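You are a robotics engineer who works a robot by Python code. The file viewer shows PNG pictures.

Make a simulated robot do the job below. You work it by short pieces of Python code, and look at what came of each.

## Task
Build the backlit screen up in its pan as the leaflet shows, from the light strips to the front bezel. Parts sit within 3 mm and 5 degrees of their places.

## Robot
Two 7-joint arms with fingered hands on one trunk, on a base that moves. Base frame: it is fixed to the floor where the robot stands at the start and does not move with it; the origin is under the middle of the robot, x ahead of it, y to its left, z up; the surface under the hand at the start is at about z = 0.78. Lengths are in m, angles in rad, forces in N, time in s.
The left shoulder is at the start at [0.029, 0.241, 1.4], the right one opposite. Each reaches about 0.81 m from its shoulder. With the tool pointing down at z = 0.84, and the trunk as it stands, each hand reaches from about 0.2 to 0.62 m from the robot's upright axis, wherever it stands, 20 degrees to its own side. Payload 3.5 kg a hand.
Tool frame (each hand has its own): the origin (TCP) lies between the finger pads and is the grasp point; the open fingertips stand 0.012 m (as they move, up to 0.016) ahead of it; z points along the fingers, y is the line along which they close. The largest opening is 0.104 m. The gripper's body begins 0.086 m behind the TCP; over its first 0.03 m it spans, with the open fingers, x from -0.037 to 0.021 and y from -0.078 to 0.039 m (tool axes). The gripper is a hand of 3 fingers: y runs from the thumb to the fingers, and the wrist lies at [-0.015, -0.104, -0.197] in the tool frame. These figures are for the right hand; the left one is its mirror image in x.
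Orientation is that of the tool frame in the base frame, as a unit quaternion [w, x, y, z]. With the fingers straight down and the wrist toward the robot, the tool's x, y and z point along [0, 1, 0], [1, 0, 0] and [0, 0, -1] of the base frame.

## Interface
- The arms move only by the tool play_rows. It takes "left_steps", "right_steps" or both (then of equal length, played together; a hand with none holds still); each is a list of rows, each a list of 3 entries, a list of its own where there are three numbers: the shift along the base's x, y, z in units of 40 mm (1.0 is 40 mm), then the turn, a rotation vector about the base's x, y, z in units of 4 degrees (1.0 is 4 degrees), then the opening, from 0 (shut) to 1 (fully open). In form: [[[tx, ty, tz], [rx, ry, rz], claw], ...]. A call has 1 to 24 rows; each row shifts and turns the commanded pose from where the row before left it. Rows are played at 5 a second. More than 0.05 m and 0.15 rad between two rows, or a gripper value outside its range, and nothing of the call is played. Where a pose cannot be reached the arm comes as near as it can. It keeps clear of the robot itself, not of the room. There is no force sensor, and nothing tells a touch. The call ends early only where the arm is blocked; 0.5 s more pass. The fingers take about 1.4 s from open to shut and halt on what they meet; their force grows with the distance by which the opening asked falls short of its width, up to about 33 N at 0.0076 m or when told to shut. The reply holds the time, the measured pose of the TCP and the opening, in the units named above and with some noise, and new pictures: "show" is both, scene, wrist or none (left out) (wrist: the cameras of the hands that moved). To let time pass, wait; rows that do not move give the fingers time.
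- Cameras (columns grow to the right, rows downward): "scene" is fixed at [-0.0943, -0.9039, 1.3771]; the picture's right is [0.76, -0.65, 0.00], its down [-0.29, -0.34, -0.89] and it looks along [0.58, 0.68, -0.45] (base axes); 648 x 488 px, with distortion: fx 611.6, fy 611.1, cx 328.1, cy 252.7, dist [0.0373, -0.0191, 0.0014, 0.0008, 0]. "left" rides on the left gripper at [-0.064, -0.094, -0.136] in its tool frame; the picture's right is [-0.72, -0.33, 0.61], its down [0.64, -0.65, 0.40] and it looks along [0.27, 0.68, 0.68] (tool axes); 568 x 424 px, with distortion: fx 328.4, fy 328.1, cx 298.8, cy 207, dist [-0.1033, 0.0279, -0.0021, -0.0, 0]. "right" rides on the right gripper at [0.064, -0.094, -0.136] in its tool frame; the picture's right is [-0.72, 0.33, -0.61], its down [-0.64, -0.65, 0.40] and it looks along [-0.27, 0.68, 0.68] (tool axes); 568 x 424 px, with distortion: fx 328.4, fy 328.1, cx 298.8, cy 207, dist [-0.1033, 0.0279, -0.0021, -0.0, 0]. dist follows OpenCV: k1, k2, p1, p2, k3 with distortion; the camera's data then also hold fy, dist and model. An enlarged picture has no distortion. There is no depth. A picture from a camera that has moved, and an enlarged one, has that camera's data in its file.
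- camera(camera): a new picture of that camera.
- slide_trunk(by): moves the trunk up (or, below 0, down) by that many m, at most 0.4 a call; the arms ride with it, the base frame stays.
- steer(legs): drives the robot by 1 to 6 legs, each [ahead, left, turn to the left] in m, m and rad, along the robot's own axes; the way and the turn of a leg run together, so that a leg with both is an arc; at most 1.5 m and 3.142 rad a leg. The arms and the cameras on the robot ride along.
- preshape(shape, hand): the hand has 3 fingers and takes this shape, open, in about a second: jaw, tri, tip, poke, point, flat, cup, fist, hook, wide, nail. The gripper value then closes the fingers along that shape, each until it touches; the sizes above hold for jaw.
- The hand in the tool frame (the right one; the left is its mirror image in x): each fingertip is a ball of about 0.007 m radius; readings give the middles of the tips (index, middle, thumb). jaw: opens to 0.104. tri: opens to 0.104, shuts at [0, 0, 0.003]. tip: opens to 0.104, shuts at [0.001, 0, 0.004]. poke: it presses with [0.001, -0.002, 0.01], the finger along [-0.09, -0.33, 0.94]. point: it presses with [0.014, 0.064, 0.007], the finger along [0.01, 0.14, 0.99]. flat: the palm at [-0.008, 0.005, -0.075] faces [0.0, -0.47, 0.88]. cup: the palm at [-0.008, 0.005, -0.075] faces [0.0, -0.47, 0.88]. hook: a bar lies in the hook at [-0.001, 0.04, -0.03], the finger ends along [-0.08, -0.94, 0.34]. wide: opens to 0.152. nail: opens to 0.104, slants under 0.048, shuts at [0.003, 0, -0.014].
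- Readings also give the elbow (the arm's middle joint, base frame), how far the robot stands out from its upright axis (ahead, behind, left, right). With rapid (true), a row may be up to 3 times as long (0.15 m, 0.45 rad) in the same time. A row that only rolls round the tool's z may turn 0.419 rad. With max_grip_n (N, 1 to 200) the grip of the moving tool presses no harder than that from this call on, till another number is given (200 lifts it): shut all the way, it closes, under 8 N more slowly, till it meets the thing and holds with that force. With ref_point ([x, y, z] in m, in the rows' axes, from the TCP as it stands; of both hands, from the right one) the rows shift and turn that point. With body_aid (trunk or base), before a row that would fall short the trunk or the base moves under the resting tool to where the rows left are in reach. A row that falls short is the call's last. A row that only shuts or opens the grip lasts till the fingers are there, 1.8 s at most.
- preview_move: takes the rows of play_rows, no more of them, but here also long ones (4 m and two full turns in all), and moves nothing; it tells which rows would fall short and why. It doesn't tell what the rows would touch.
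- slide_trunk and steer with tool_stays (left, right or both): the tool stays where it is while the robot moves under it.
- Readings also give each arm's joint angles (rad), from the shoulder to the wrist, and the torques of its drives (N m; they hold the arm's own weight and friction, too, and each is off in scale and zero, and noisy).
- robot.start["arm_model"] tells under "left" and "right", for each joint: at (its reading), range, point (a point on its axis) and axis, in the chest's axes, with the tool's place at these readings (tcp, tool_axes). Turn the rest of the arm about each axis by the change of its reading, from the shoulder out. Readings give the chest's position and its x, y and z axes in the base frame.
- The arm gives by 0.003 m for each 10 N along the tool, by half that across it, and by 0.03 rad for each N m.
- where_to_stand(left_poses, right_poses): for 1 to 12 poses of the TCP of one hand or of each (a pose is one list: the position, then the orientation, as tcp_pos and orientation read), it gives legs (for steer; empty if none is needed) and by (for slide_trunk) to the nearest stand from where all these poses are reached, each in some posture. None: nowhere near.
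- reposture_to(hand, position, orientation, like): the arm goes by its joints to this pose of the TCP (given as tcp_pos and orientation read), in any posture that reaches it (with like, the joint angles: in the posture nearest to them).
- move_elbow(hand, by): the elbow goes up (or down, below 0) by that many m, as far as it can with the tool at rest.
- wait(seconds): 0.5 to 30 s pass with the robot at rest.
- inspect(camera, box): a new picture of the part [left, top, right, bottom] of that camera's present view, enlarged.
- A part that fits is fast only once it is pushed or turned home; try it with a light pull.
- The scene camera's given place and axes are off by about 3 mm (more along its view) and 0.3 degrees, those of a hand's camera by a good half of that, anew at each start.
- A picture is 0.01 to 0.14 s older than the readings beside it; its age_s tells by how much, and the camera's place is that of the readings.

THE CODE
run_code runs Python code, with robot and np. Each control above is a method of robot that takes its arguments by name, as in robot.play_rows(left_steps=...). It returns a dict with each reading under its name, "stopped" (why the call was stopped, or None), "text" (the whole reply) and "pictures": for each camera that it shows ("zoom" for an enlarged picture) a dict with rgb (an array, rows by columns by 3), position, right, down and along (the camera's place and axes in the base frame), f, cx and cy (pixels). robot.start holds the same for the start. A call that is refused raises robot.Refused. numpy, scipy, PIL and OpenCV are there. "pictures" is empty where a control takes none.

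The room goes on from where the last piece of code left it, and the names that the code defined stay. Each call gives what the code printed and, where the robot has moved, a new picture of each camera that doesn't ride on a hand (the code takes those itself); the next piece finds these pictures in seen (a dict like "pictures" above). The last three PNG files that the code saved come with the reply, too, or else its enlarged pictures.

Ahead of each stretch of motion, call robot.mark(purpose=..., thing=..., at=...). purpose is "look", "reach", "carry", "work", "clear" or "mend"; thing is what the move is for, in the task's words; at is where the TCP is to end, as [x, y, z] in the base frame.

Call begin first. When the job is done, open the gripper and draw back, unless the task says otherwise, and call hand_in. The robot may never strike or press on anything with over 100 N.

Request:
begin()

```text
The code runs in /workdir/runs/start0.
time: 0.0
left_tcp_pos: [0.3724, 0.171, 1.1374]
left_orientation: [0.0, 0.707, 0.707, 0.001]
left_grip_width: 0.1036
left_shape: jaw
left_fingertips: [[-0.0059, 0.0584, 0.0031], [0.0108, 0.0589, 0.0039], [-0.0003, -0.0596, 0.0017]]
left_joint angles: [0.253, 0.168, -0.321, 2.443, 0.019, -1.997, 0.368]
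left_joint torques: [6.84, -0.26, 1.14, 3.04, -0.24, 0.54, 0.07]
left_elbow: [0.123, 0.2812, 1.1148]
right_tcp_pos: [0.4234, -0.2081, 1.0749]
right_orientation: [0.0, 0.707, 0.707, 0.0]
right_grip_width: 0.1034
right_shape: jaw
right_fingertips: [[0.0061, 0.0577, 0.0034], [-0.0102, 0.059, 0.0044], [0.0003, -0.0595, 0.0024]]
right_joint angles: [0.175, 0.169, -0.169, 2.187, 0.066, -1.669, 0.237]
right_joint torques: [7.58, 0.89, 0.87, 4.74, -0.04, 0.51, 0.03]
right_elbow: [0.1008, -0.2851, 1.1102]
trunk travel left (down, up): [-0.494, 0.26]
robot x, y, heading: [0.0031, 0.0002, 0.003]
stands out: [0.5, 0.24, 0.343, 0.343]
chest position: [0.0092, 0.0006, 1.4007]
chest axes: [[0.9997, 0.0, -0.0242], [0.0, 1.0, 0.0], [0.0242, 0.0, 0.9997]]
at 0 s; pictures: scene
```

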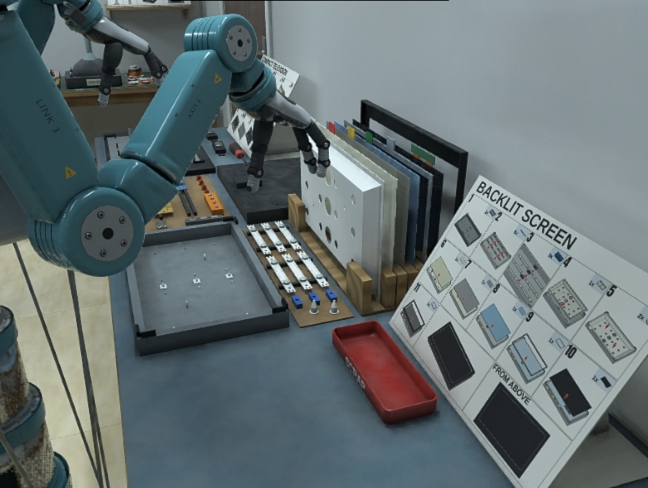

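```python
from PIL import Image
import json
def save(p,name): Image.fromarray(p['rgb']).save(name)
print(robot.start.keys())
r=robot.inspect(camera='scene',box=[385,165,648,488]); p=r['pictures']['zoom']; save(p,'z1.png'); print(p['rgb'].shape, r['text'])
for c in ['left','right']:
    r=robot.camera(camera=c); save(r['pictures'][c],c+'.png'); print({k:v for k,v in r['pictures'][c].items() if k!='rgb'})
print(robot.start['arm_model'])
```

```text
dict_keys(['stopped', 'text', 'time', 'left_tcp_pos', 'left_orientation', 'left_grip_width', 'left_shape', 'left_fingertips', 'left_joint angles', 'left_joint torques', 'left_elbow', 'right_tcp_pos', 'right_orientation', 'right_grip_width', 'right_shape', 'right_fingertips', 'right_joint angles', 'right_joint torques', 'right_elbow', 'trunk travel left (down, up)', 'robot x, y, heading', 'stands out', 'chest position', 'chest axes', 'pictures', 'arm_model'])
(488, 648, 3) 1.52 times; it has an f, cx and cy of its own
{'position': array([0.2775, 0.1079, 1.275 ]), 'right': array([-0.3271, -0.7184, -0.614 ]), 'down': array([-0.6524,  0.6416, -0.4033]), 'along': array([ 0.6837,  0.2686, -0.6785]), 'f': 328.4, 'cx': 298.8, 'cy': 207.0, 'fy': 328.1, 'dist': array([-0.1033,  0.0279, -0.0021, -0.    ,  0.    ]), 'model': 'radial', 'age_s': 0.029}
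{'position': array([ 0.3303, -0.143 ,  1.2107]), 'right': array([ 0.3274, -0.7185,  0.6137]), 'down': array([-0.653 , -0.6414, -0.4027]), 'along': array([ 0.683 , -0.2689, -0.6792]), 'f': 328.4, 'cx': 298.8, 'cy': 207.0, 'fy': 328.1, 'dist': array([-0.1033,  0.0279, -0.0021, -0.    ,  0.    ]), 'model': 'radial', 'age_s': 0.026}
{'left': {'at': [0.25377, 0.1679, -0.32114, 2.44398, 0.01902, -1.99735, 0.36844], 'range': [[-1.15192, 2.96706], [-0.40143, 2.56563], [-2.56563, 2.56563], [0.03491, 2.51327], [-2.86234, 2.86234], [-2.00713, 2.00713], [-3.00197, 3.00197]], 'point': [[0.02, 0.1735, 0.0], [0.02, 0.2405, 0.0], [0.0424, 0.2556, -0.0863], [0.1214, 0.282, -0.2825], [0.1829, 0.249, -0.2201], [0.2603, 0.1869, -0.0588], [0.2945, 0.1869, -0.1019]], 'axis': [[0.0, -1.0, 0.0], [0.968, 0.0, 0.2511], [-0.2476, -0.1671, 0.9544], [-0.2657, -0.9356, -0.2327], [-0.4088, 0.3279, -0.8517], [-0.2823, -0.9329, -0.2237], [-0.621, -0.0001, 0.7838]], 'slides': [False, False, False, False, False, False, False], 'tcp': [0.3695, 0.1718, -0.2535], 'tool_axes': [[0.0, 1.0, 0.0001], [0.9997, 0.0, 0.0242], [0.0242, 0.0001, -0.9997]]}, 'right': {'at': [0.17523, 0.16982, -0.16982, 2.18655, 0.06685, -1.66923, 0.23667], 'range': [[-1.15192, 2.96706], [-0.40143, 2.56563], [-2.56563, 2.56563], [0.03491, 2.51327], [-2.86234, 2.86234], [-2.00713, 2.00713], [-3.00197, 3.00197]], 'point': [[0.02, -0.1735, 0.0], [0.02, -0.2405, 0.0], [0.0355, -0.2558, -0.0878], [0.0998, -0.2867, -0.2886], [0.1822, -0.2671, -0.2486], [0.3141, -0.2229, -0.1203], [0.3483, -0.2229, -0.1634]], 'axis': [[0.0, -1.0, 0.0], [-0.9847, 0.0, -0.1743], [0.1718, -0.169, -0.9705], [0.1374, -0.9714, 0.1935], [0.6972, 0.2336, 0.6778], [0.1841, -0.9721, 0.1456], [0.621, 0.0002, -0.7838]], 'slides': [False, False, False, False, False, False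, False], 'tcp': [0.4233, -0.2077, -0.3149], 'tool_axes': [[-0.0004, 1.0, -0.0001], [0.9997, 0.0004, 0.0242], [0.0242, -0.0001, -0.9997]]}}
at 0 s; pictures: z1.png, left.png, right.png
```

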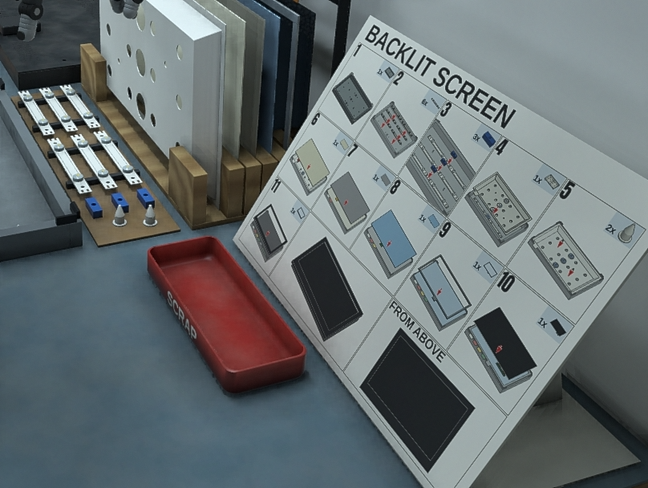

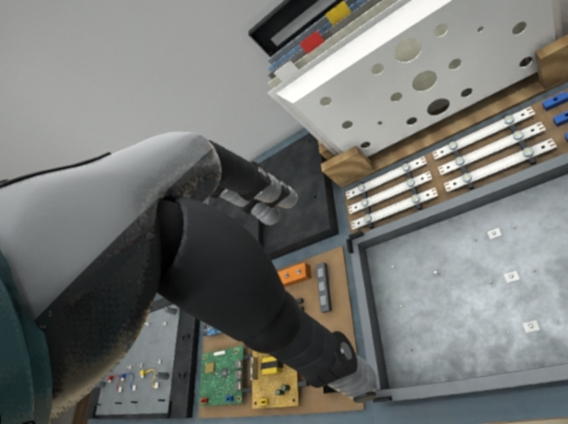

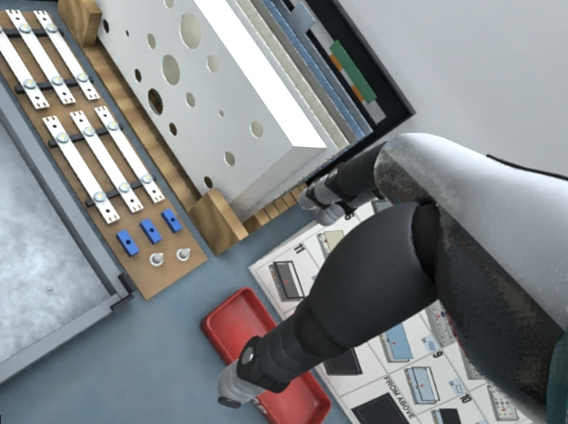

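```python
def zoom(cam,box,name):
    r=robot.inspect(camera=cam,box=box); p=r['pictures']['zoom']; save(p,name); return p
zoom('scene',[440,190,548,271],'z1.png')
zoom('scene',[490,230,598,311],'z2.png')
zoom('scene',[540,265,648,366],'z3.png')
```

```text
at 0 s; pictures: z1.png, z2.png, z3.png
```

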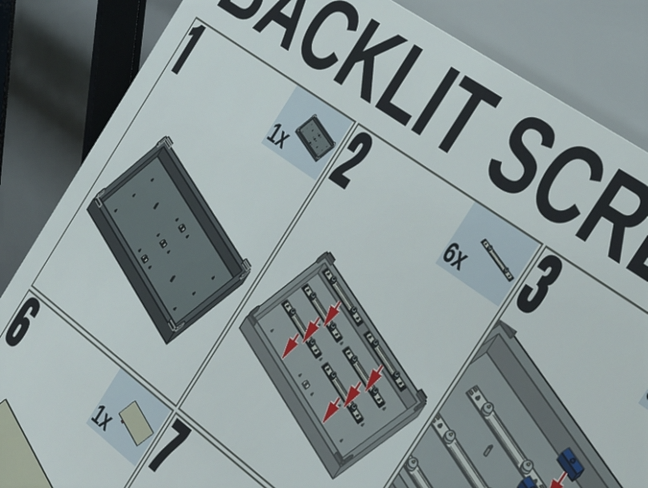

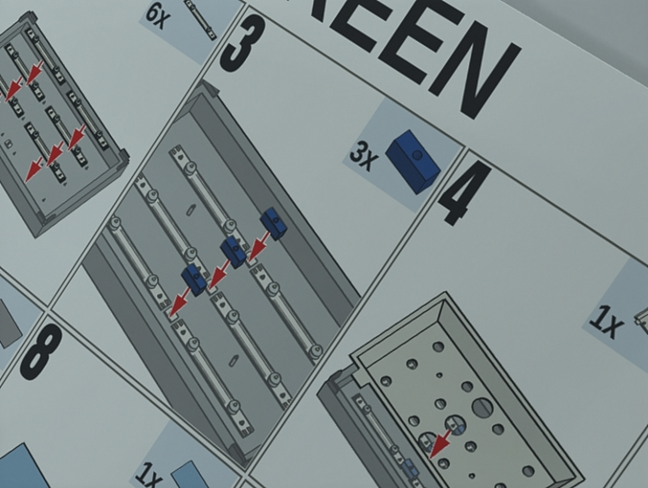

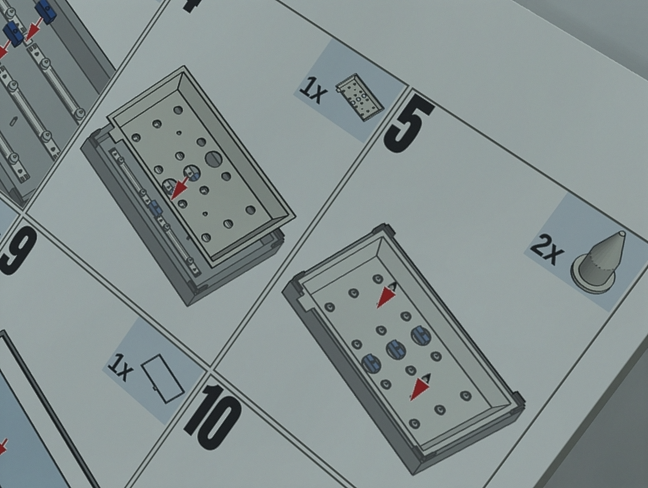

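```python
zoom('scene',[395,245,503,326],'z1.png')
zoom('scene',[460,295,568,385],'z2.png')
zoom('scene',[520,340,628,430],'z3.png')
```

```text
at 0 s; pictures: z1.png, z2.png, z3.png
```

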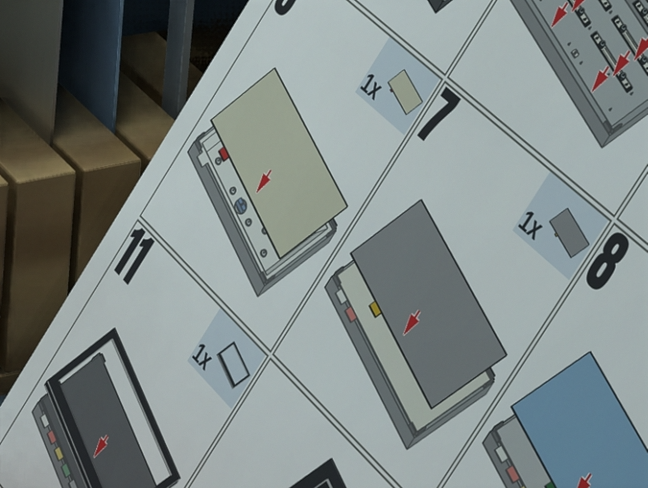

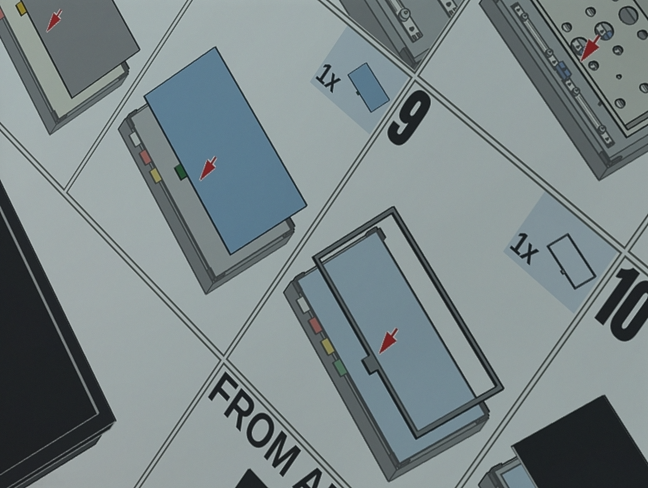

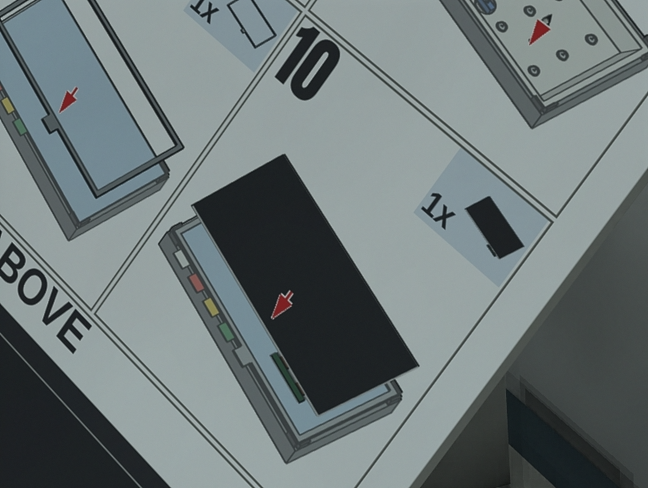

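```python
zoom('scene',[390,290,498,400],'z1.png')
zoom('scene',[455,370,575,488],'z2.png')
zoom('scene',[120,210,300,360],'z3.png')
```

```text
at 0 s; pictures: z1.png, z2.png, z3.png
```

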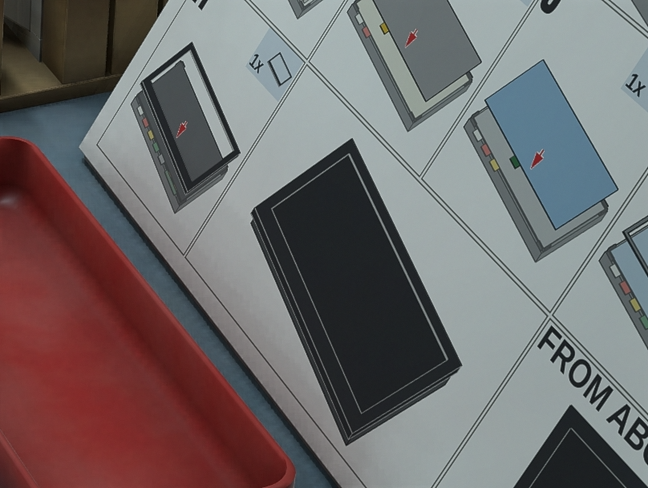

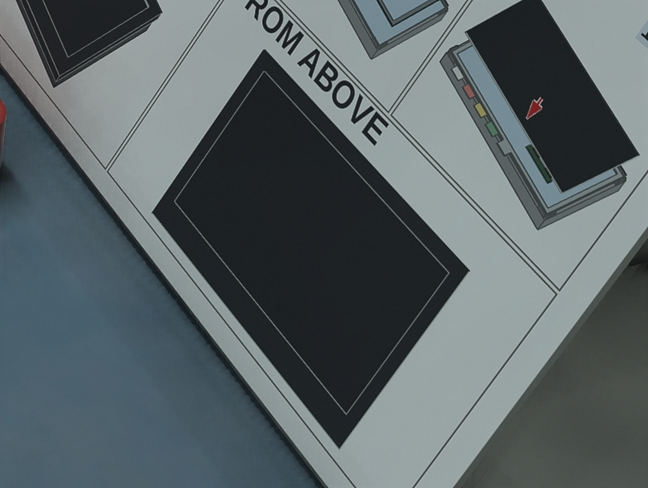

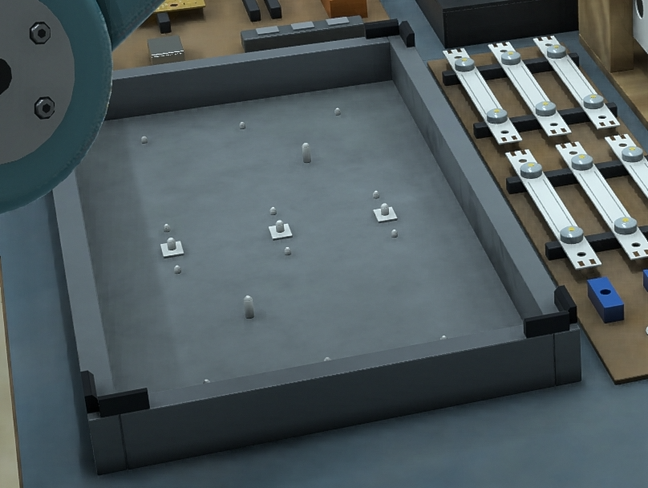

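```python
zoom('scene',[230,215,360,330],'z1.png')
zoom('scene',[310,90,480,220],'z2.png')
zoom('scene',[280,190,460,325],'z3.png')
```

```text
at 0 s; pictures: z1.png, z2.png, z3.png
```

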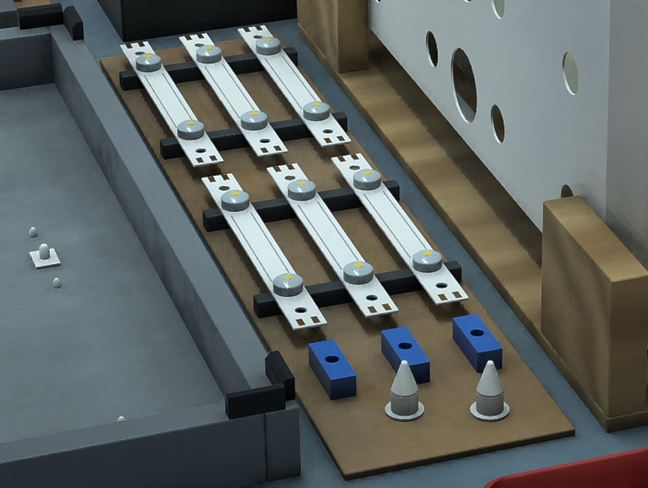

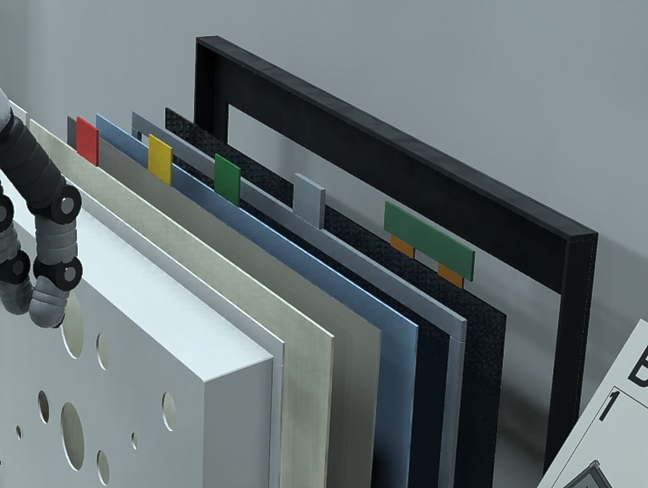

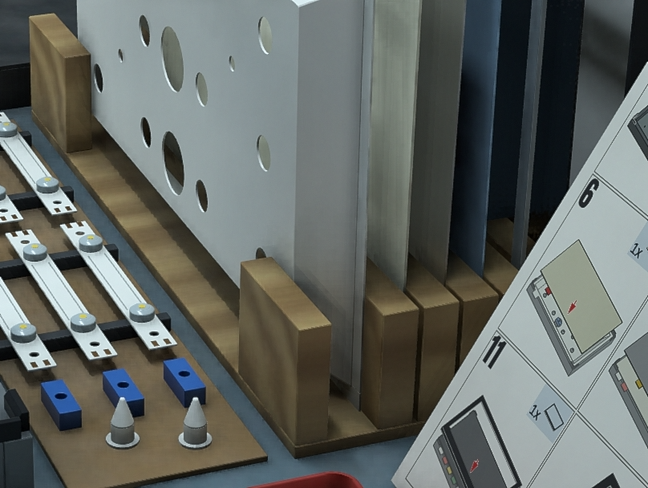

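```python
import pickle
P={}
def Z(cam,box,key):
    r=robot.inspect(camera=cam,box=box); p=r['pictures']['zoom']; P[key]=p; save(p,key+'.png'); 
    return p
p=Z('left',[340,160,568,410],'L_pan'); print({k:v for k,v in p.items() if k!='rgb'},p['rgb'].shape)
p=Z('left',[335,80,568,250],'L_strips')
p=Z('left',[240,0,420,130],'L_rack')
```

```text
{'position': array([0.2775, 0.1079, 1.275 ]), 'right': array([-0.3271, -0.7184, -0.614 ]), 'down': array([-0.6524,  0.6416, -0.4033]), 'along': array([ 0.6837,  0.2686, -0.6785]), 'f': 505.5, 'cx': 59.6, 'cy': 76.3, 'age_s': 0.029} (421, 568, 3)
at 0 s; pictures: L_pan.png, L_strips.png, L_rack.png
```

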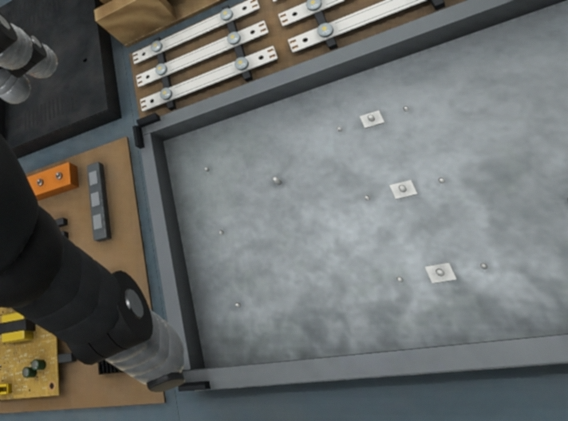

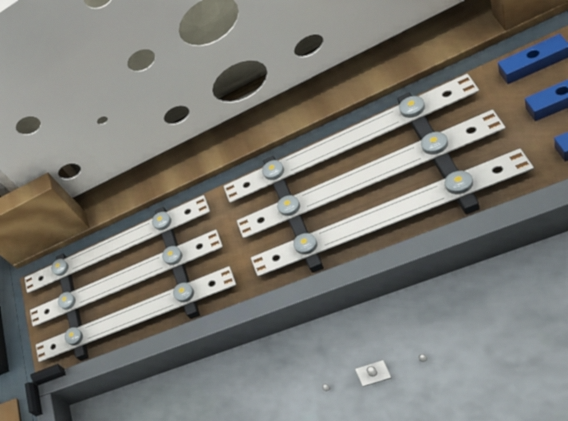

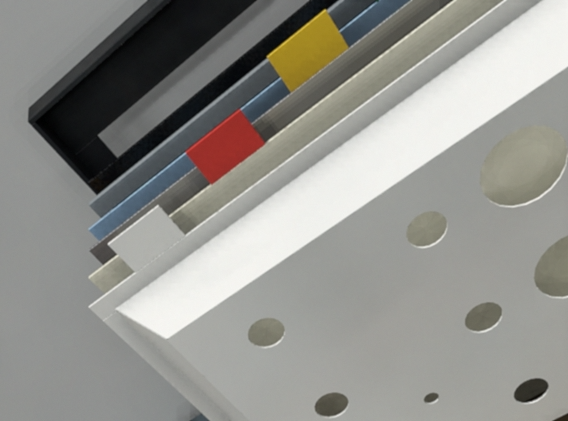

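```python
p=Z('right',[0,0,170,130],'R_s1')
p=Z('right',[30,95,230,305],'R_s2')
p=Z('right',[220,0,430,170],'R_rack')
```

```text
at 0 s; pictures: R_s1.png, R_s2.png, R_rack.png
```

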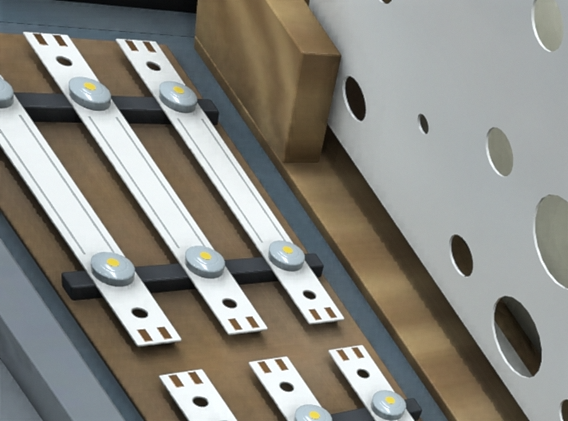

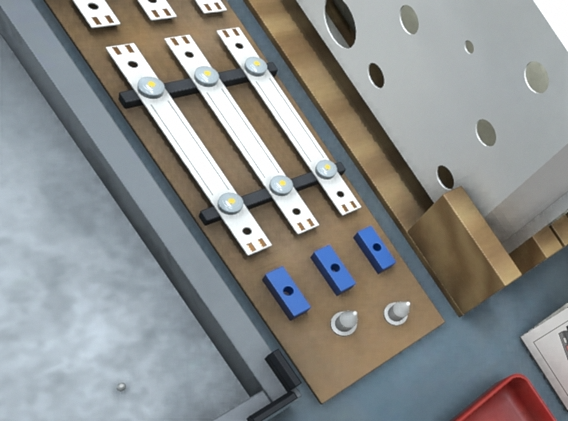

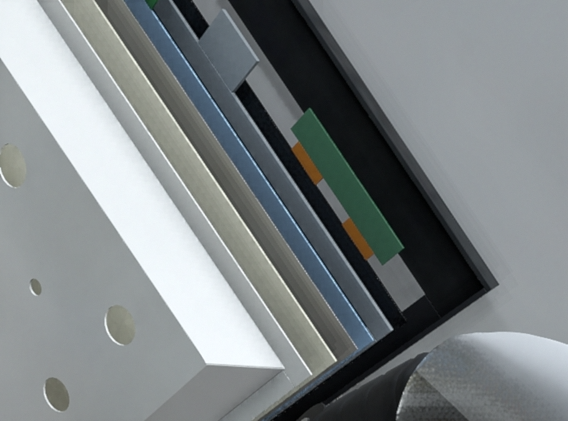

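```python
import cv2
from scipy.spatial.transform import Rotation as Rot
from scipy.optimize import least_squares
np.set_printoptions(precision=4,suppress=True,linewidth=160)
def Rc(p): return np.array([p['right'],p['down'],p['along']],float)
def ray(p,uv):
    u,v=uv
    if 'dist' in p and p['dist'] is not None:
        K=np.array([[p['f'],0,p['cx']],[0,p.get('fy',p['f']),p['cy']],[0,0,1]])
        x,y=cv2.undistortPoints(np.array([[[u,v]]],float),K,np.array(p['dist'],float))[0,0]
    else:
        x=(u-p['cx'])/p['f'];y=(v-p['cy'])/p['f']
    d=Rc(p).T@np.array([x,y,1.]); return np.array(p['position'],float),d/np.linalg.norm(d)
def proj(p,X):
    X=np.atleast_2d(np.array(X,float)); c=(X-np.array(p['position']))@Rc(p).T
    x=c[:,0]/c[:,2];y=c[:,1]/c[:,2]
    if 'dist' in p and p['dist'] is not None:
        k1,k2,p1,p2,k3=p['dist'];r2=x*x+y*y;k=1+k1*r2+k2*r2*r2+k3*r2**3
        x,y=x*k+2*p1*x*y+p2*(r2+2*x*x),y*k+p1*(r2+2*y*y)+2*p2*x*y
    o=np.c_[p['cx']+p['f']*x,p['cy']+p.get('fy',p['f'])*y]
    return o[0] if len(o)==1 else o
def tri(obs):
    A=np.zeros((3,3));b=np.zeros(3);rs=[]
    for p,uv in obs:
        if isinstance(p,str):p=P[p]
        o,d=ray(p,uv);M=np.eye(3)-np.outer(d,d);A+=M;b+=M@o;rs.append((o,M))
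    X=np.linalg.solve(A,b)
    return X,np.array([np.linalg.norm(M@(X-o)) for o,M in rs])*1000
def onz(p,uv,z,ax=2):
    if isinstance(p,str):p=P[p]
    o,d=ray(p,uv);return o+d*(z-o[ax])/d[ax]
Z('scene',[120,210,300,360],'S_pan');Z('scene',[230,215,360,330],'S_strips');Z('scene',[310,90,480,220],'S_rack')
for c in ['scene','left','right']: P[c+'0']=robot.camera(camera=c)['pictures'][c]
T={
 'lensA_R':[('L_strips',(459,180)),('R_s2',(231,202)),('S_strips',(288,282))],
 'lensA_L':[('L_strips',(305,242)),('R_s2',(151,86)),('S_strips',(235,197))],
 'lensB_R':[('L_strips',(435,140)),('R_s2',(281,184)),('S_strips',(358,270))],
 'lensB_L':[('L_strips',(289,204)),('R_s2',(207,75)),('S_strips',(302,187))],
 'lensC_R':[('L_strips',(412,104)),('R_s2',(327,168)),('S_strips',(427,258))],
 'lensC_L':[('L_strips',(273,168)),('R_s2',(256,65)),('S_strips',(367,176))],
 'lensD_R':[('L_strips',(184,291)),('R_s1',(114,264)),('S_strips',(190,126))],
 'lensE_R':[('L_strips',(172,254)),('R_s1',(206,258)),('S_strips',(254,117))],
 'lensE_L':[('L_strips',(67,299)),('R_s1',(91,88)),('S_strips',(208,51))],
 'lensF_R':[('L_strips',(162,219)),('R_s1',(288,252)),('S_strips',(316,108))],
 'lensF_L':[('L_strips',(60,265)),('R_s1',(179,93)),('S_strips',(268,42))],
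 'pin_far':[('L_pan',(371,118)),('S_pan',(385,208))],
 'pin_mid':[('L_pan',(403,188)),('S_pan',(280,225))],
 'pin_near':[('L_pan',(440,272)),('S_pan',(171,242))],
 'postpinL':[('L_pan',(275,180)),('S_pan',(306,145))],
 'postpinR':[('R_s2',(122,386)),('S_pan',(248,298))],
}
for k,v in T.items(): print(k,*tri(v))
```

```text
lensA_R [ 0.5271 -0.0607  0.7953] [3.6654 1.7405 4.7193]
lensA_L [0.5586 0.0242 0.7952] [3.6995 1.7898 4.4973]
lensB_R [ 0.5587 -0.0726  0.7957] [3.9657 1.486  4.8503]
lensB_L [0.5905 0.012  0.7951] [3.4586 1.8781 4.5237]
lensC_R [ 0.5907 -0.0845  0.7958] [3.8367 2.0681 5.083 ]
lensC_L [0.6222 0.0001 0.7956] [3.8011 1.9039 4.7166]
lensD_R [0.5884 0.104  0.7955] [3.1603 2.0223 4.8148]
lensE_R [0.6206 0.0922 0.7951] [3.4347 1.9796 4.8161]
lensE_L [0.6517 0.1763 0.7956] [3.4477 2.0978 5.2473]
lensF_R [0.652  0.0798 0.7956] [3.5258 2.1175 5.1419]
lensF_L [0.6833 0.164  0.7959] [3.8615 1.8696 5.0167]
pin_far [0.4665 0.0546 0.7854] [3.3218 3.3218]
pin_mid [0.4053 0.0769 0.7856] [3.3226 3.3226]
pin_near [0.3442 0.1    0.7857] [3.2436 3.2436]
postpinL [0.4685 0.1533 0.7909] [3.1539 3.1539]
postpinR [ 0.3523 -0.086   0.8444] [50.5299 50.5299]
at 0 s; pictures: S_pan.png, S_strips.png, S_rack.png
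```

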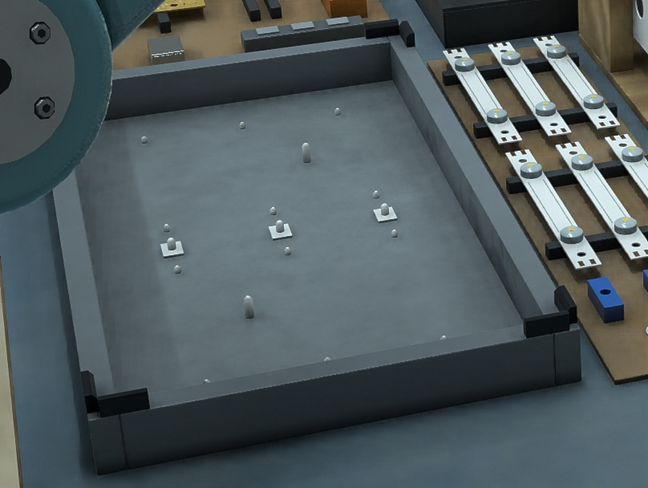

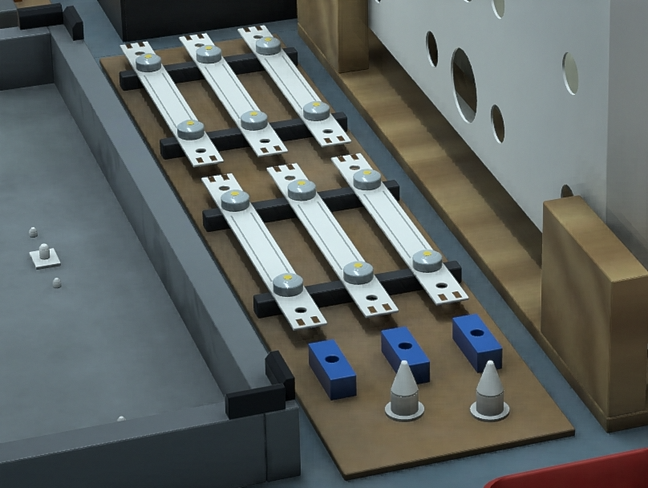

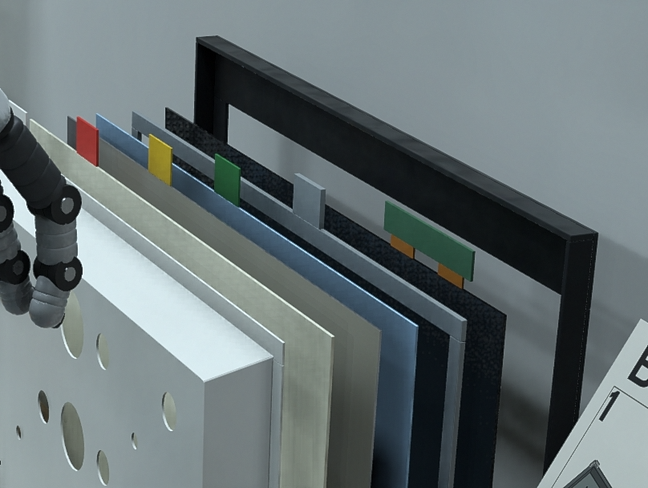

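```python
import time
def zat(cam,X,key=None,mag=6,ref=None):
    ref=ref or robot.camera(camera=cam)['pictures'][cam]
    uv=proj(ref,X);H,W=ref['rgb'].shape[:2]
    w,h=W/mag/2,H/mag/2
    cx=np.clip(uv[0],w,W-w);cy=np.clip(uv[1],h,H-h)
    r=robot.inspect(camera=cam,box=[float(cx-w),float(cy-h),float(cx+w),float(cy+h)]);p=r['pictures']['zoom']
    p['cam']=cam
    if key:P[key]=p
    return p
def montage(ims,name,cols=2):
    ims=[i['rgb'] if isinstance(i,dict) else i for i in ims]
    h=max(i.shape[0] for i in ims);w=max(i.shape[1] for i in ims);rows=-(-len(ims)//cols)
    M=np.zeros((rows*h,cols*w,3),np.uint8)
    for k,i in enumerate(ims):M[k//cols*h:k//cols*h+i.shape[0],k%cols*w:k%cols*w+i.shape[1]]=i
    Image.fromarray(M).save(name)
a=zat('scene',[0.55,-0.09,0.79],'a');b=zat('right',[0.55,-0.10,0.79],'b');c=zat('scene',[0.405,0.077,0.785],'c');
for k in 'abc':save(P[k],k+'.png');print(P[k]['f'])
```

```text
3666.1
1819.8
3662.4
at 0 s; pictures: a.png, b.png, c.png
```

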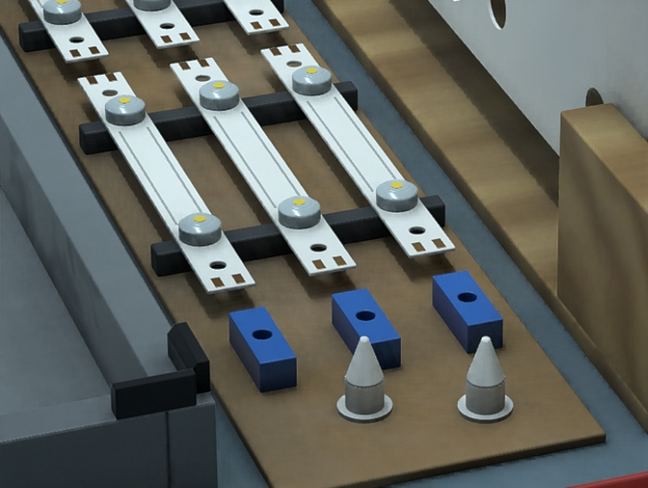

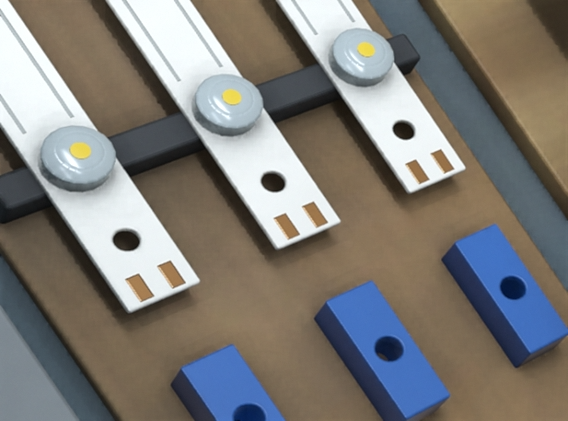

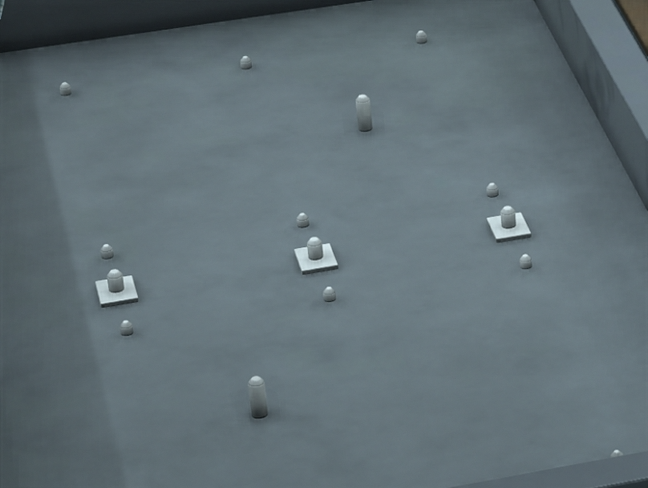

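```python
for i in range(4):
    r=robot.camera(camera='right');p=r['pictures']['right'];print(p['position'],p['along'],p['right'],r.keys() if i==0 else '')
def yellow(p,uv,rad=25):
    im=p['rgb'].astype(float);u,v=int(round(uv[0])),int(round(uv[1]))
    H,W=im.shape[:2]
    if not(5<u<W-5 and 5<v<H-5):return None
    x0,x1,y0,y1=max(u-rad,0),min(u+rad,W),max(v-rad,0),min(v+rad,H)
    s=im[y0:y1,x0:x1];w=np.minimum(s[...,0],s[...,1])-s[...,2]
    if w.max()<50:return None
    m=(w>0.5*w.max()).astype(np.uint8);n,lab=cv2.connectedComponents(m);k=lab[np.unravel_index(w.argmax(),w.shape)]
    m=cv2.dilate((lab==k).astype(np.uint8),np.ones((3,3)))>0
    ww=np.clip(w-0.25*w.max(),0,0.5*w.max())*m;yy,xx=np.mgrid[y0:y1,x0:x1]
    return np.array([(ww*xx).sum()/ww.sum(),(ww*yy).sum()/ww.sum()])
lens={k:tri(v)[0] for k,v in T.items() if k.startswith('lens')}
lens['lensD_L']=lens['lensD_R']+lens['lensE_L']-lens['lensE_R']
OBS=[]
for k,X in lens.items():
    o=[]
    for cam in ['scene','left','right']:
        p=zat(cam,X,ref=P[cam+'0']);uv=yellow(p,proj(p,X),30)
        if uv is not None:
            q={a:b for a,b in p.items() if a!='rgb'};OBS.append((k,q,uv));o.append((q,uv))
    print(k,len(o),*tri(o),tri(o[1:]) if len(o)==3 else '')
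```

```text
[ 0.3303 -0.143   1.2107] [ 0.683  -0.2689 -0.6792] [ 0.3274 -0.7185  0.6137] dict_keys(['stopped', 'text', 'taken', 'pictures'])
[ 0.3303 -0.143   1.2107] [ 0.683  -0.2689 -0.6792] [ 0.3274 -0.7185  0.6137] 
[ 0.3303 -0.143   1.2107] [ 0.683  -0.2689 -0.6792] [ 0.3274 -0.7185  0.6137] 
[ 0.3303 -0.143   1.2107] [ 0.683  -0.2689 -0.6792] [ 0.3274 -0.7185  0.6137] 
lensA_R 3 [ 0.527  -0.0603  0.7976] [4.5327 3.6173 2.0099] (array([ 0.5306, -0.0615,  0.7952]), array([1.6085, 1.6085]))
lensA_L 3 [0.5588 0.0245 0.7972] [4.6014 3.6577 1.9739] (array([0.5624, 0.0239, 0.7951]), array([1.6074, 1.6074]))
lensB_R 3 [ 0.5589 -0.0722  0.7977] [4.663  3.6621 2.1225] (array([ 0.563 , -0.0735,  0.7949]), array([1.5675, 1.5675]))
lensB_L 3 [0.5906 0.0126 0.7972] [4.7079 3.6753 2.1041] (array([0.5948, 0.0119, 0.7948]), array([1.5565, 1.5565]))
lensC_R 3 [ 0.5907 -0.0841  0.7978] [4.769  3.727  2.2315] (array([ 0.5954, -0.0856,  0.7947]), array([1.5511, 1.5511]))
lensC_L 3 [0.6224 0.0006 0.7974] [4.7858 3.7533 2.1928] (array([ 0.6272, -0.0001,  0.7946]), array([1.5704, 1.5704]))
lensD_R 3 [0.5889 0.1048 0.7966] [4.6541 3.7211 1.9748] (array([0.5927, 0.1047, 0.7946]), array([1.6489, 1.6489]))
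lensE_R 3 [0.6207 0.0927 0.7968] [4.769  3.7422 2.0639] (array([0.625 , 0.0926, 0.7946]), array([1.5934, 1.5934]))
lensE_L 3 [0.6527 0.1778 0.7963] [4.8335 3.8546 2.0066] (array([0.657 , 0.1781, 0.7943]), array([1.6739, 1.6739]))
lensF_R 3 [0.6525 0.0807 0.7969] [4.881  3.8108 2.1453] (array([0.6573, 0.0806, 0.7945]), array([1.5825, 1.5825]))
lensF_L 3 [0.6843 0.1656 0.7966] [5.0042 3.9577 2.122 ] (array([0.6893, 0.166 , 0.7943]), array([1.6744, 1.6744]))
lensD_L 2 [0.62   0.1905 0.7969] [4.159 4.159]
at 0 s; pictures: 072_zoom.png, 073_zoom.png, 074_zoom.png
```

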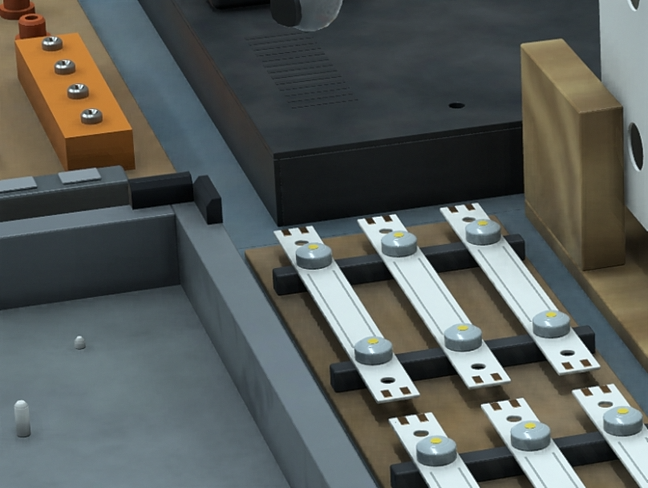

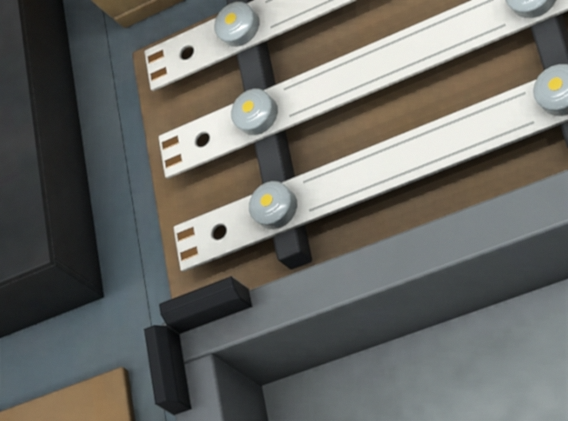

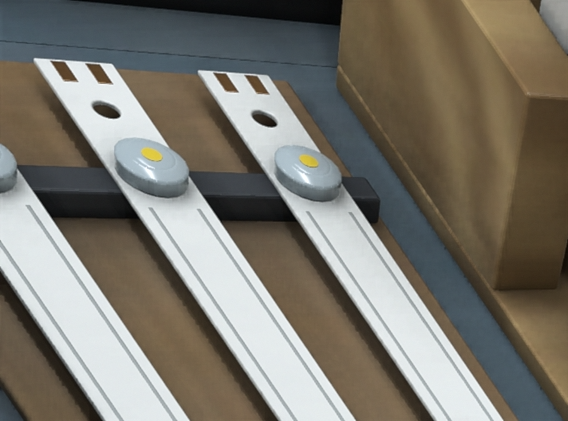

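```python
def qR(q): return Rot.from_quat([q[1],q[2],q[3],q[0]]).as_matrix()
def Rq(R):
    q=Rot.from_matrix(R).as_quat();return [q[3],q[0],q[1],q[2]]
S=robot.start
def tips(S,h): return np.array(S[h+'_tcp_pos'])+np.array(S[h+'_fingertips'])@qR(S[h+'_orientation']).T
def draw(p,pts,rad=None,col=(255,0,0)):
    im=p['rgb'].copy() if isinstance(p,dict) else p
    for X in np.atleast_2d(pts):
        uv=proj(p,X);d=(X-p['position'])@p['along']
        if d<=0 or np.abs(uv).max()>5000: continue
        c=(int(uv[0]*16),int(uv[1]*16))
        if rad: cv2.circle(im,c,int(16*p['f']*rad/d),col,1,cv2.LINE_AA,4)
        cv2.circle(im,c,24,col,-1,cv2.LINE_AA,4)
    return im
ims=[]
for h in ['right','left']:
    t=tips(S,h)
    for X in [t[0],t[2]]:
        p=zat('scene',X+[0,0,0.02],ref=P['scene0']);ims.append(draw(p,t,0.007))
montage(ims,'m1.png')
ims=[]
for h in ['right','left']:
    t=tips(S,h)
    for X in [t[0],t[2]]:
        p=zat(h,X+[0,0,0.0],ref=P[h+'0'],mag=4);ims.append(draw(p,t,0.007))
montage(ims,'m2.png')
```

```text
at 0 s; pictures: m1.png, m2.png
```

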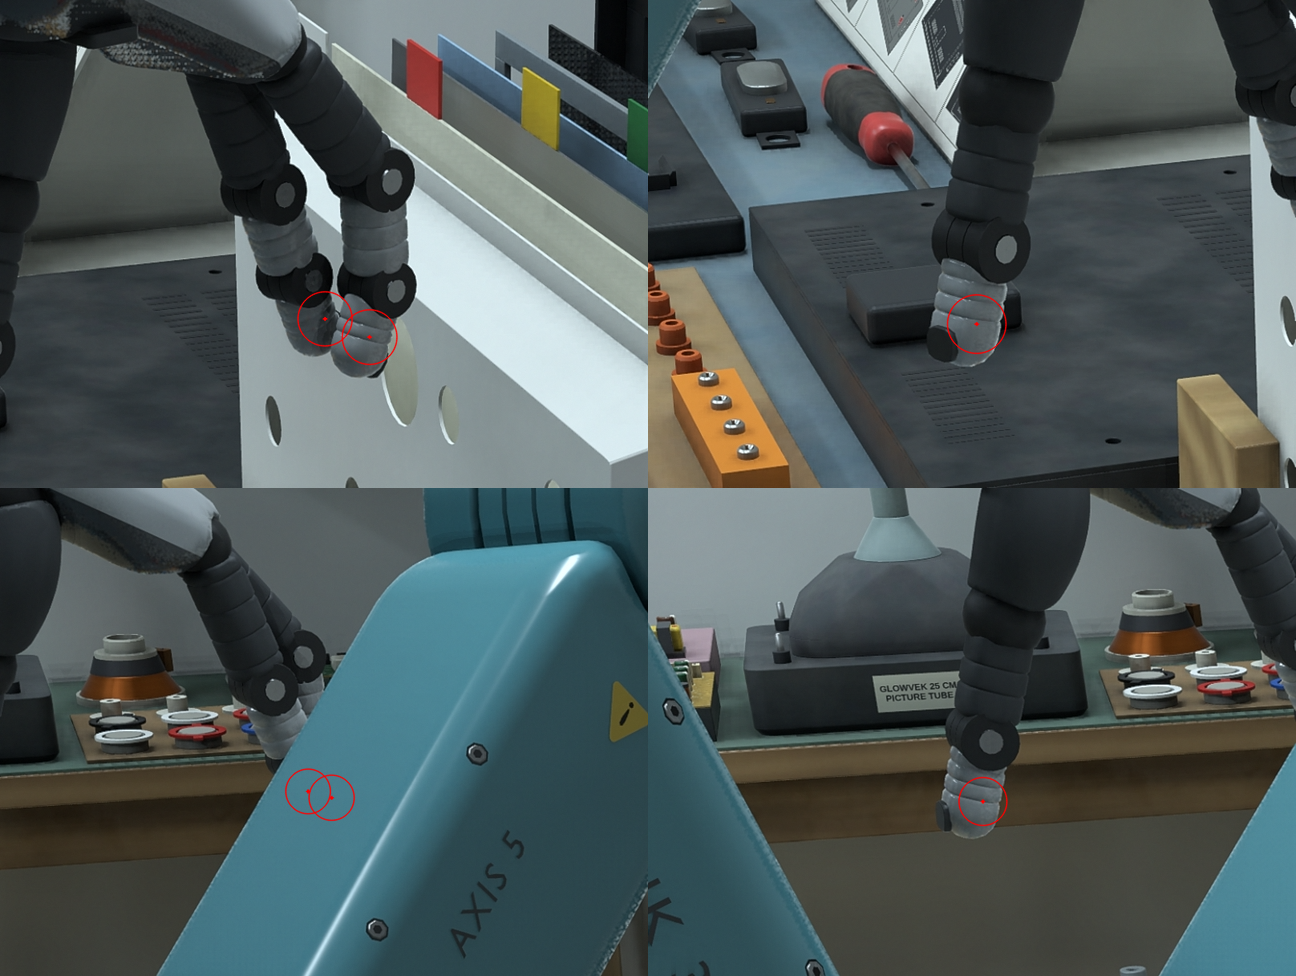

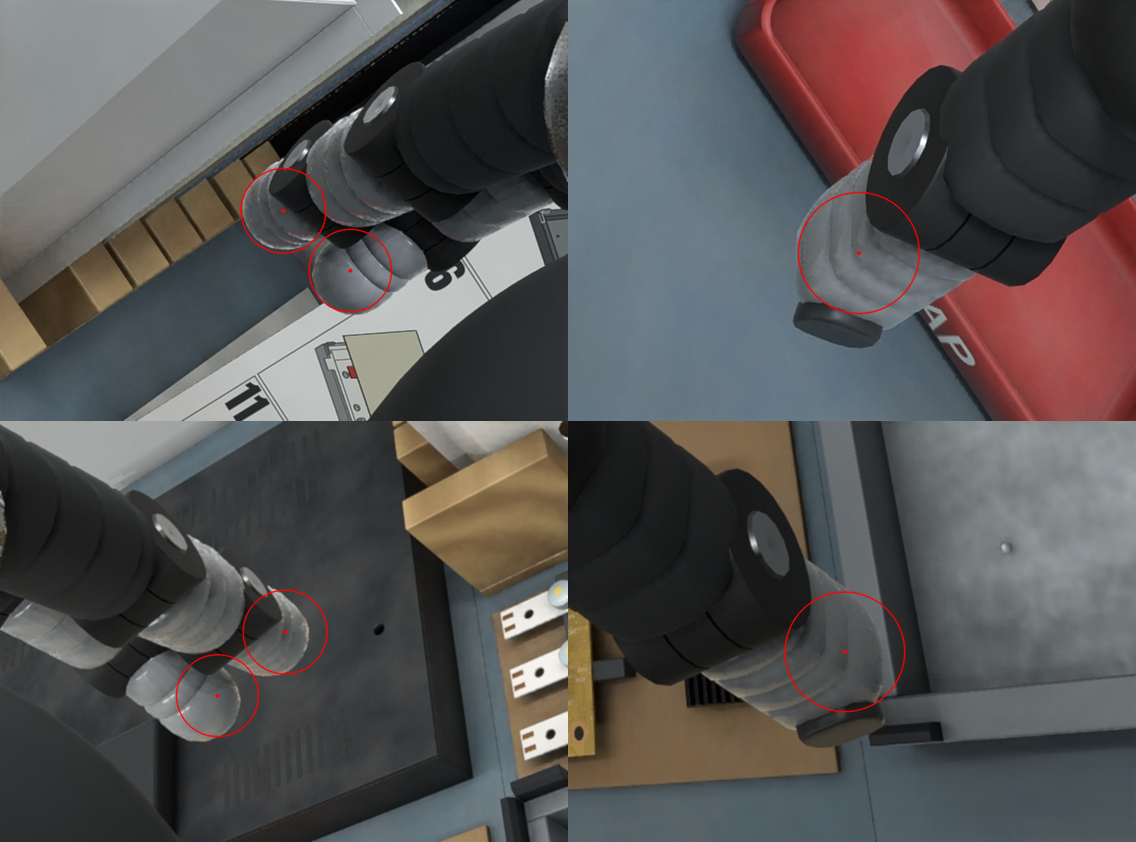

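```python
T2={
 'red_TL':[('L_rack',(186,155)),('S_rack',(78,118))],
 'red_TR':[('L_rack',(241,109)),('S_rack',(96,129))],
 'yel_TL':[('L_rack',(268,56)),('S_rack',(149,136))],
 'yel_TR':[('L_rack',(325,10)),('S_rack',(170,148))],
 'grey_TR':[('R_rack',(256,59)),('S_rack',(322,190))],
 'grey_TL':[('R_rack',(223,9)),('S_rack',(295,175))],
 'pcb_TL':[('R_rack',(310,108)),('S_rack',(386,202))],
 'pcb_TR':[('R_rack',(402,248)),('S_rack',(473,252))],
 'bez_TR':[('R_rack',(498,286)),('S_rack',(598,233))],
 'bez_TL':[('L_rack',(29,112)),('S_rack',(217,36))],
 'refl_floorTR':[('R_rack',(207,364)),('S_rack',(205,381))],
 'refl_rimTR':[('R_rack',(282,369)),('S_rack',(272,357))],
 'diff_TR':[('R_rack',(337,361)),('S_rack',(333,336))],
 'diff_TL':[('L_rack',(88,279)),('S_rack',(30,119))],
 'grey_sheetTR':[('R_rack',(357,349)),('S_rack',(380,330))],
 'blue_TR':[('R_rack',(373,341)),('S_rack',(416,325))],
 'blue_TL':[('L_rack',(90,230)),('S_rack',(97,114))],
 'frame_TR':[('R_rack',(393,331)),('S_rack',(465,321))],
 'frame_TL':[('L_rack',(90,205)),('S_rack',(133,112))],
 'panel_TR':[('R_rack',(405,320)),('S_rack',(506,315))],
}
th=np.arctan2(-0.348,0.937)
O=np.array([0.409,0.077,0]);B=Rot.from_euler('z',th).as_matrix()
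def toB(X):return (np.array(X)-O)@B
def toW(b):return np.array(b)@B.T+O
for k,v in T2.items():
    X,e=tri(v);print(k,X,toB(X),e)
for k,X in lens.items():print(k,toB(X))
ims=[zat('scene',tri(T2['red_TL'])[0],ref=P['scene0']),zat('scene',tri(T2['grey_TR'])[0],ref=P['scene0']),zat('scene',tri(T2['bez_TR'])[0],ref=P['scene0']),zat('right',tri(T2['pcb_TR'])[0],ref=P['right0'])]
montage(ims,'m1.png')
```

```text
red_TL [0.7554 0.0813 1.0462] [0.3232 0.1247 1.0462] [3.804 3.804]
red_TR [0.7422 0.0506 1.048 ] [0.3215 0.0913 1.048 ] [3.7088 3.7088]
yel_TL [0.7593 0.0251 1.047 ] [0.3465 0.0733 1.047 ] [4.4438 4.4438]
yel_TR [ 0.7483 -0.0038  1.0476] [0.3462 0.0424 1.0476] [3.9562 3.9562]
grey_TR [ 0.7504 -0.1151  1.0472] [ 0.3869 -0.0612  1.0472] [2.7649 2.7649]
grey_TL [ 0.7594 -0.087   1.0477] [ 0.3855 -0.0318  1.0477] [3.036 3.036]
pcb_TL [ 0.7593 -0.1511  1.0476] [ 0.4078 -0.0919  1.0476] [3.1173 3.1173]
pcb_TR [ 0.7291 -0.2339  1.0473] [ 0.4083 -0.18    1.0473] [2.6565 2.6565]
bez_TR [ 0.7489 -0.2891  1.0652] [ 0.4461 -0.2249  1.0652] [2.3294 2.3294]
bez_TL [0.9059 0.125  1.0636] [0.4491 0.218  1.0636] [3.5874 3.5874]
refl_floorTR [ 0.5999 -0.1892  1.0012] [ 0.2716 -0.1831  1.0012] [2.5217 2.5217]
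refl_rimTR [ 0.6154 -0.2161  1.0167] [ 0.2955 -0.2029  1.0167] [2.3964 2.3964]
diff_TR [ 0.6352 -0.2345  1.0274] [ 0.3205 -0.2132  1.0274] [2.7041 2.7041]
diff_TL [0.7834 0.1583 1.026 ] [0.3227 0.2065 1.026 ] [3.9784 3.9784]
grey_sheetTR [ 0.6576 -0.2424  1.027 ] [ 0.3442 -0.2128  1.027 ] [2.4552 2.4552]
blue_TR [ 0.6744 -0.2491  1.0274] [ 0.3623 -0.2133  1.0274] [2.4113 2.4113]
blue_TL [0.823  0.1421 1.0256] [0.3654 0.2052 1.0256] [3.9429 3.9429]
frame_TR [ 0.6977 -0.2584  1.0269] [ 0.3874 -0.2139  1.0269] [2.8502 2.8502]
frame_TL [0.8452 0.1338 1.0251] [0.3891 0.2051 1.0251] [4.3092 4.3092]
panel_TR [ 0.7196 -0.2642  1.026 ] [ 0.41   -0.2117  1.026 ] [2.5011 2.5011]
lensA_R [ 0.1586 -0.0879  0.7953]
lensA_L [0.1587 0.0026 0.7952]
lensB_R [ 0.1924 -0.0881  0.7957]
lensB_L [0.1927 0.0022 0.7951]
lensC_R [ 0.2266 -0.0882  0.7958]
lensC_L [0.2266 0.0022 0.7956]
lensD_R [0.1587 0.0877 0.7955]
lensE_R [0.1931 0.0879 0.7951]
lensE_L [0.1929 0.1776 0.7956]
lensF_R [0.2268 0.0872 0.7956]
lensF_L [0.2269 0.1771 0.7959]
lensD_L [0.1586 0.1774 0.796 ]
at 0 s; pictures: m1.png
```

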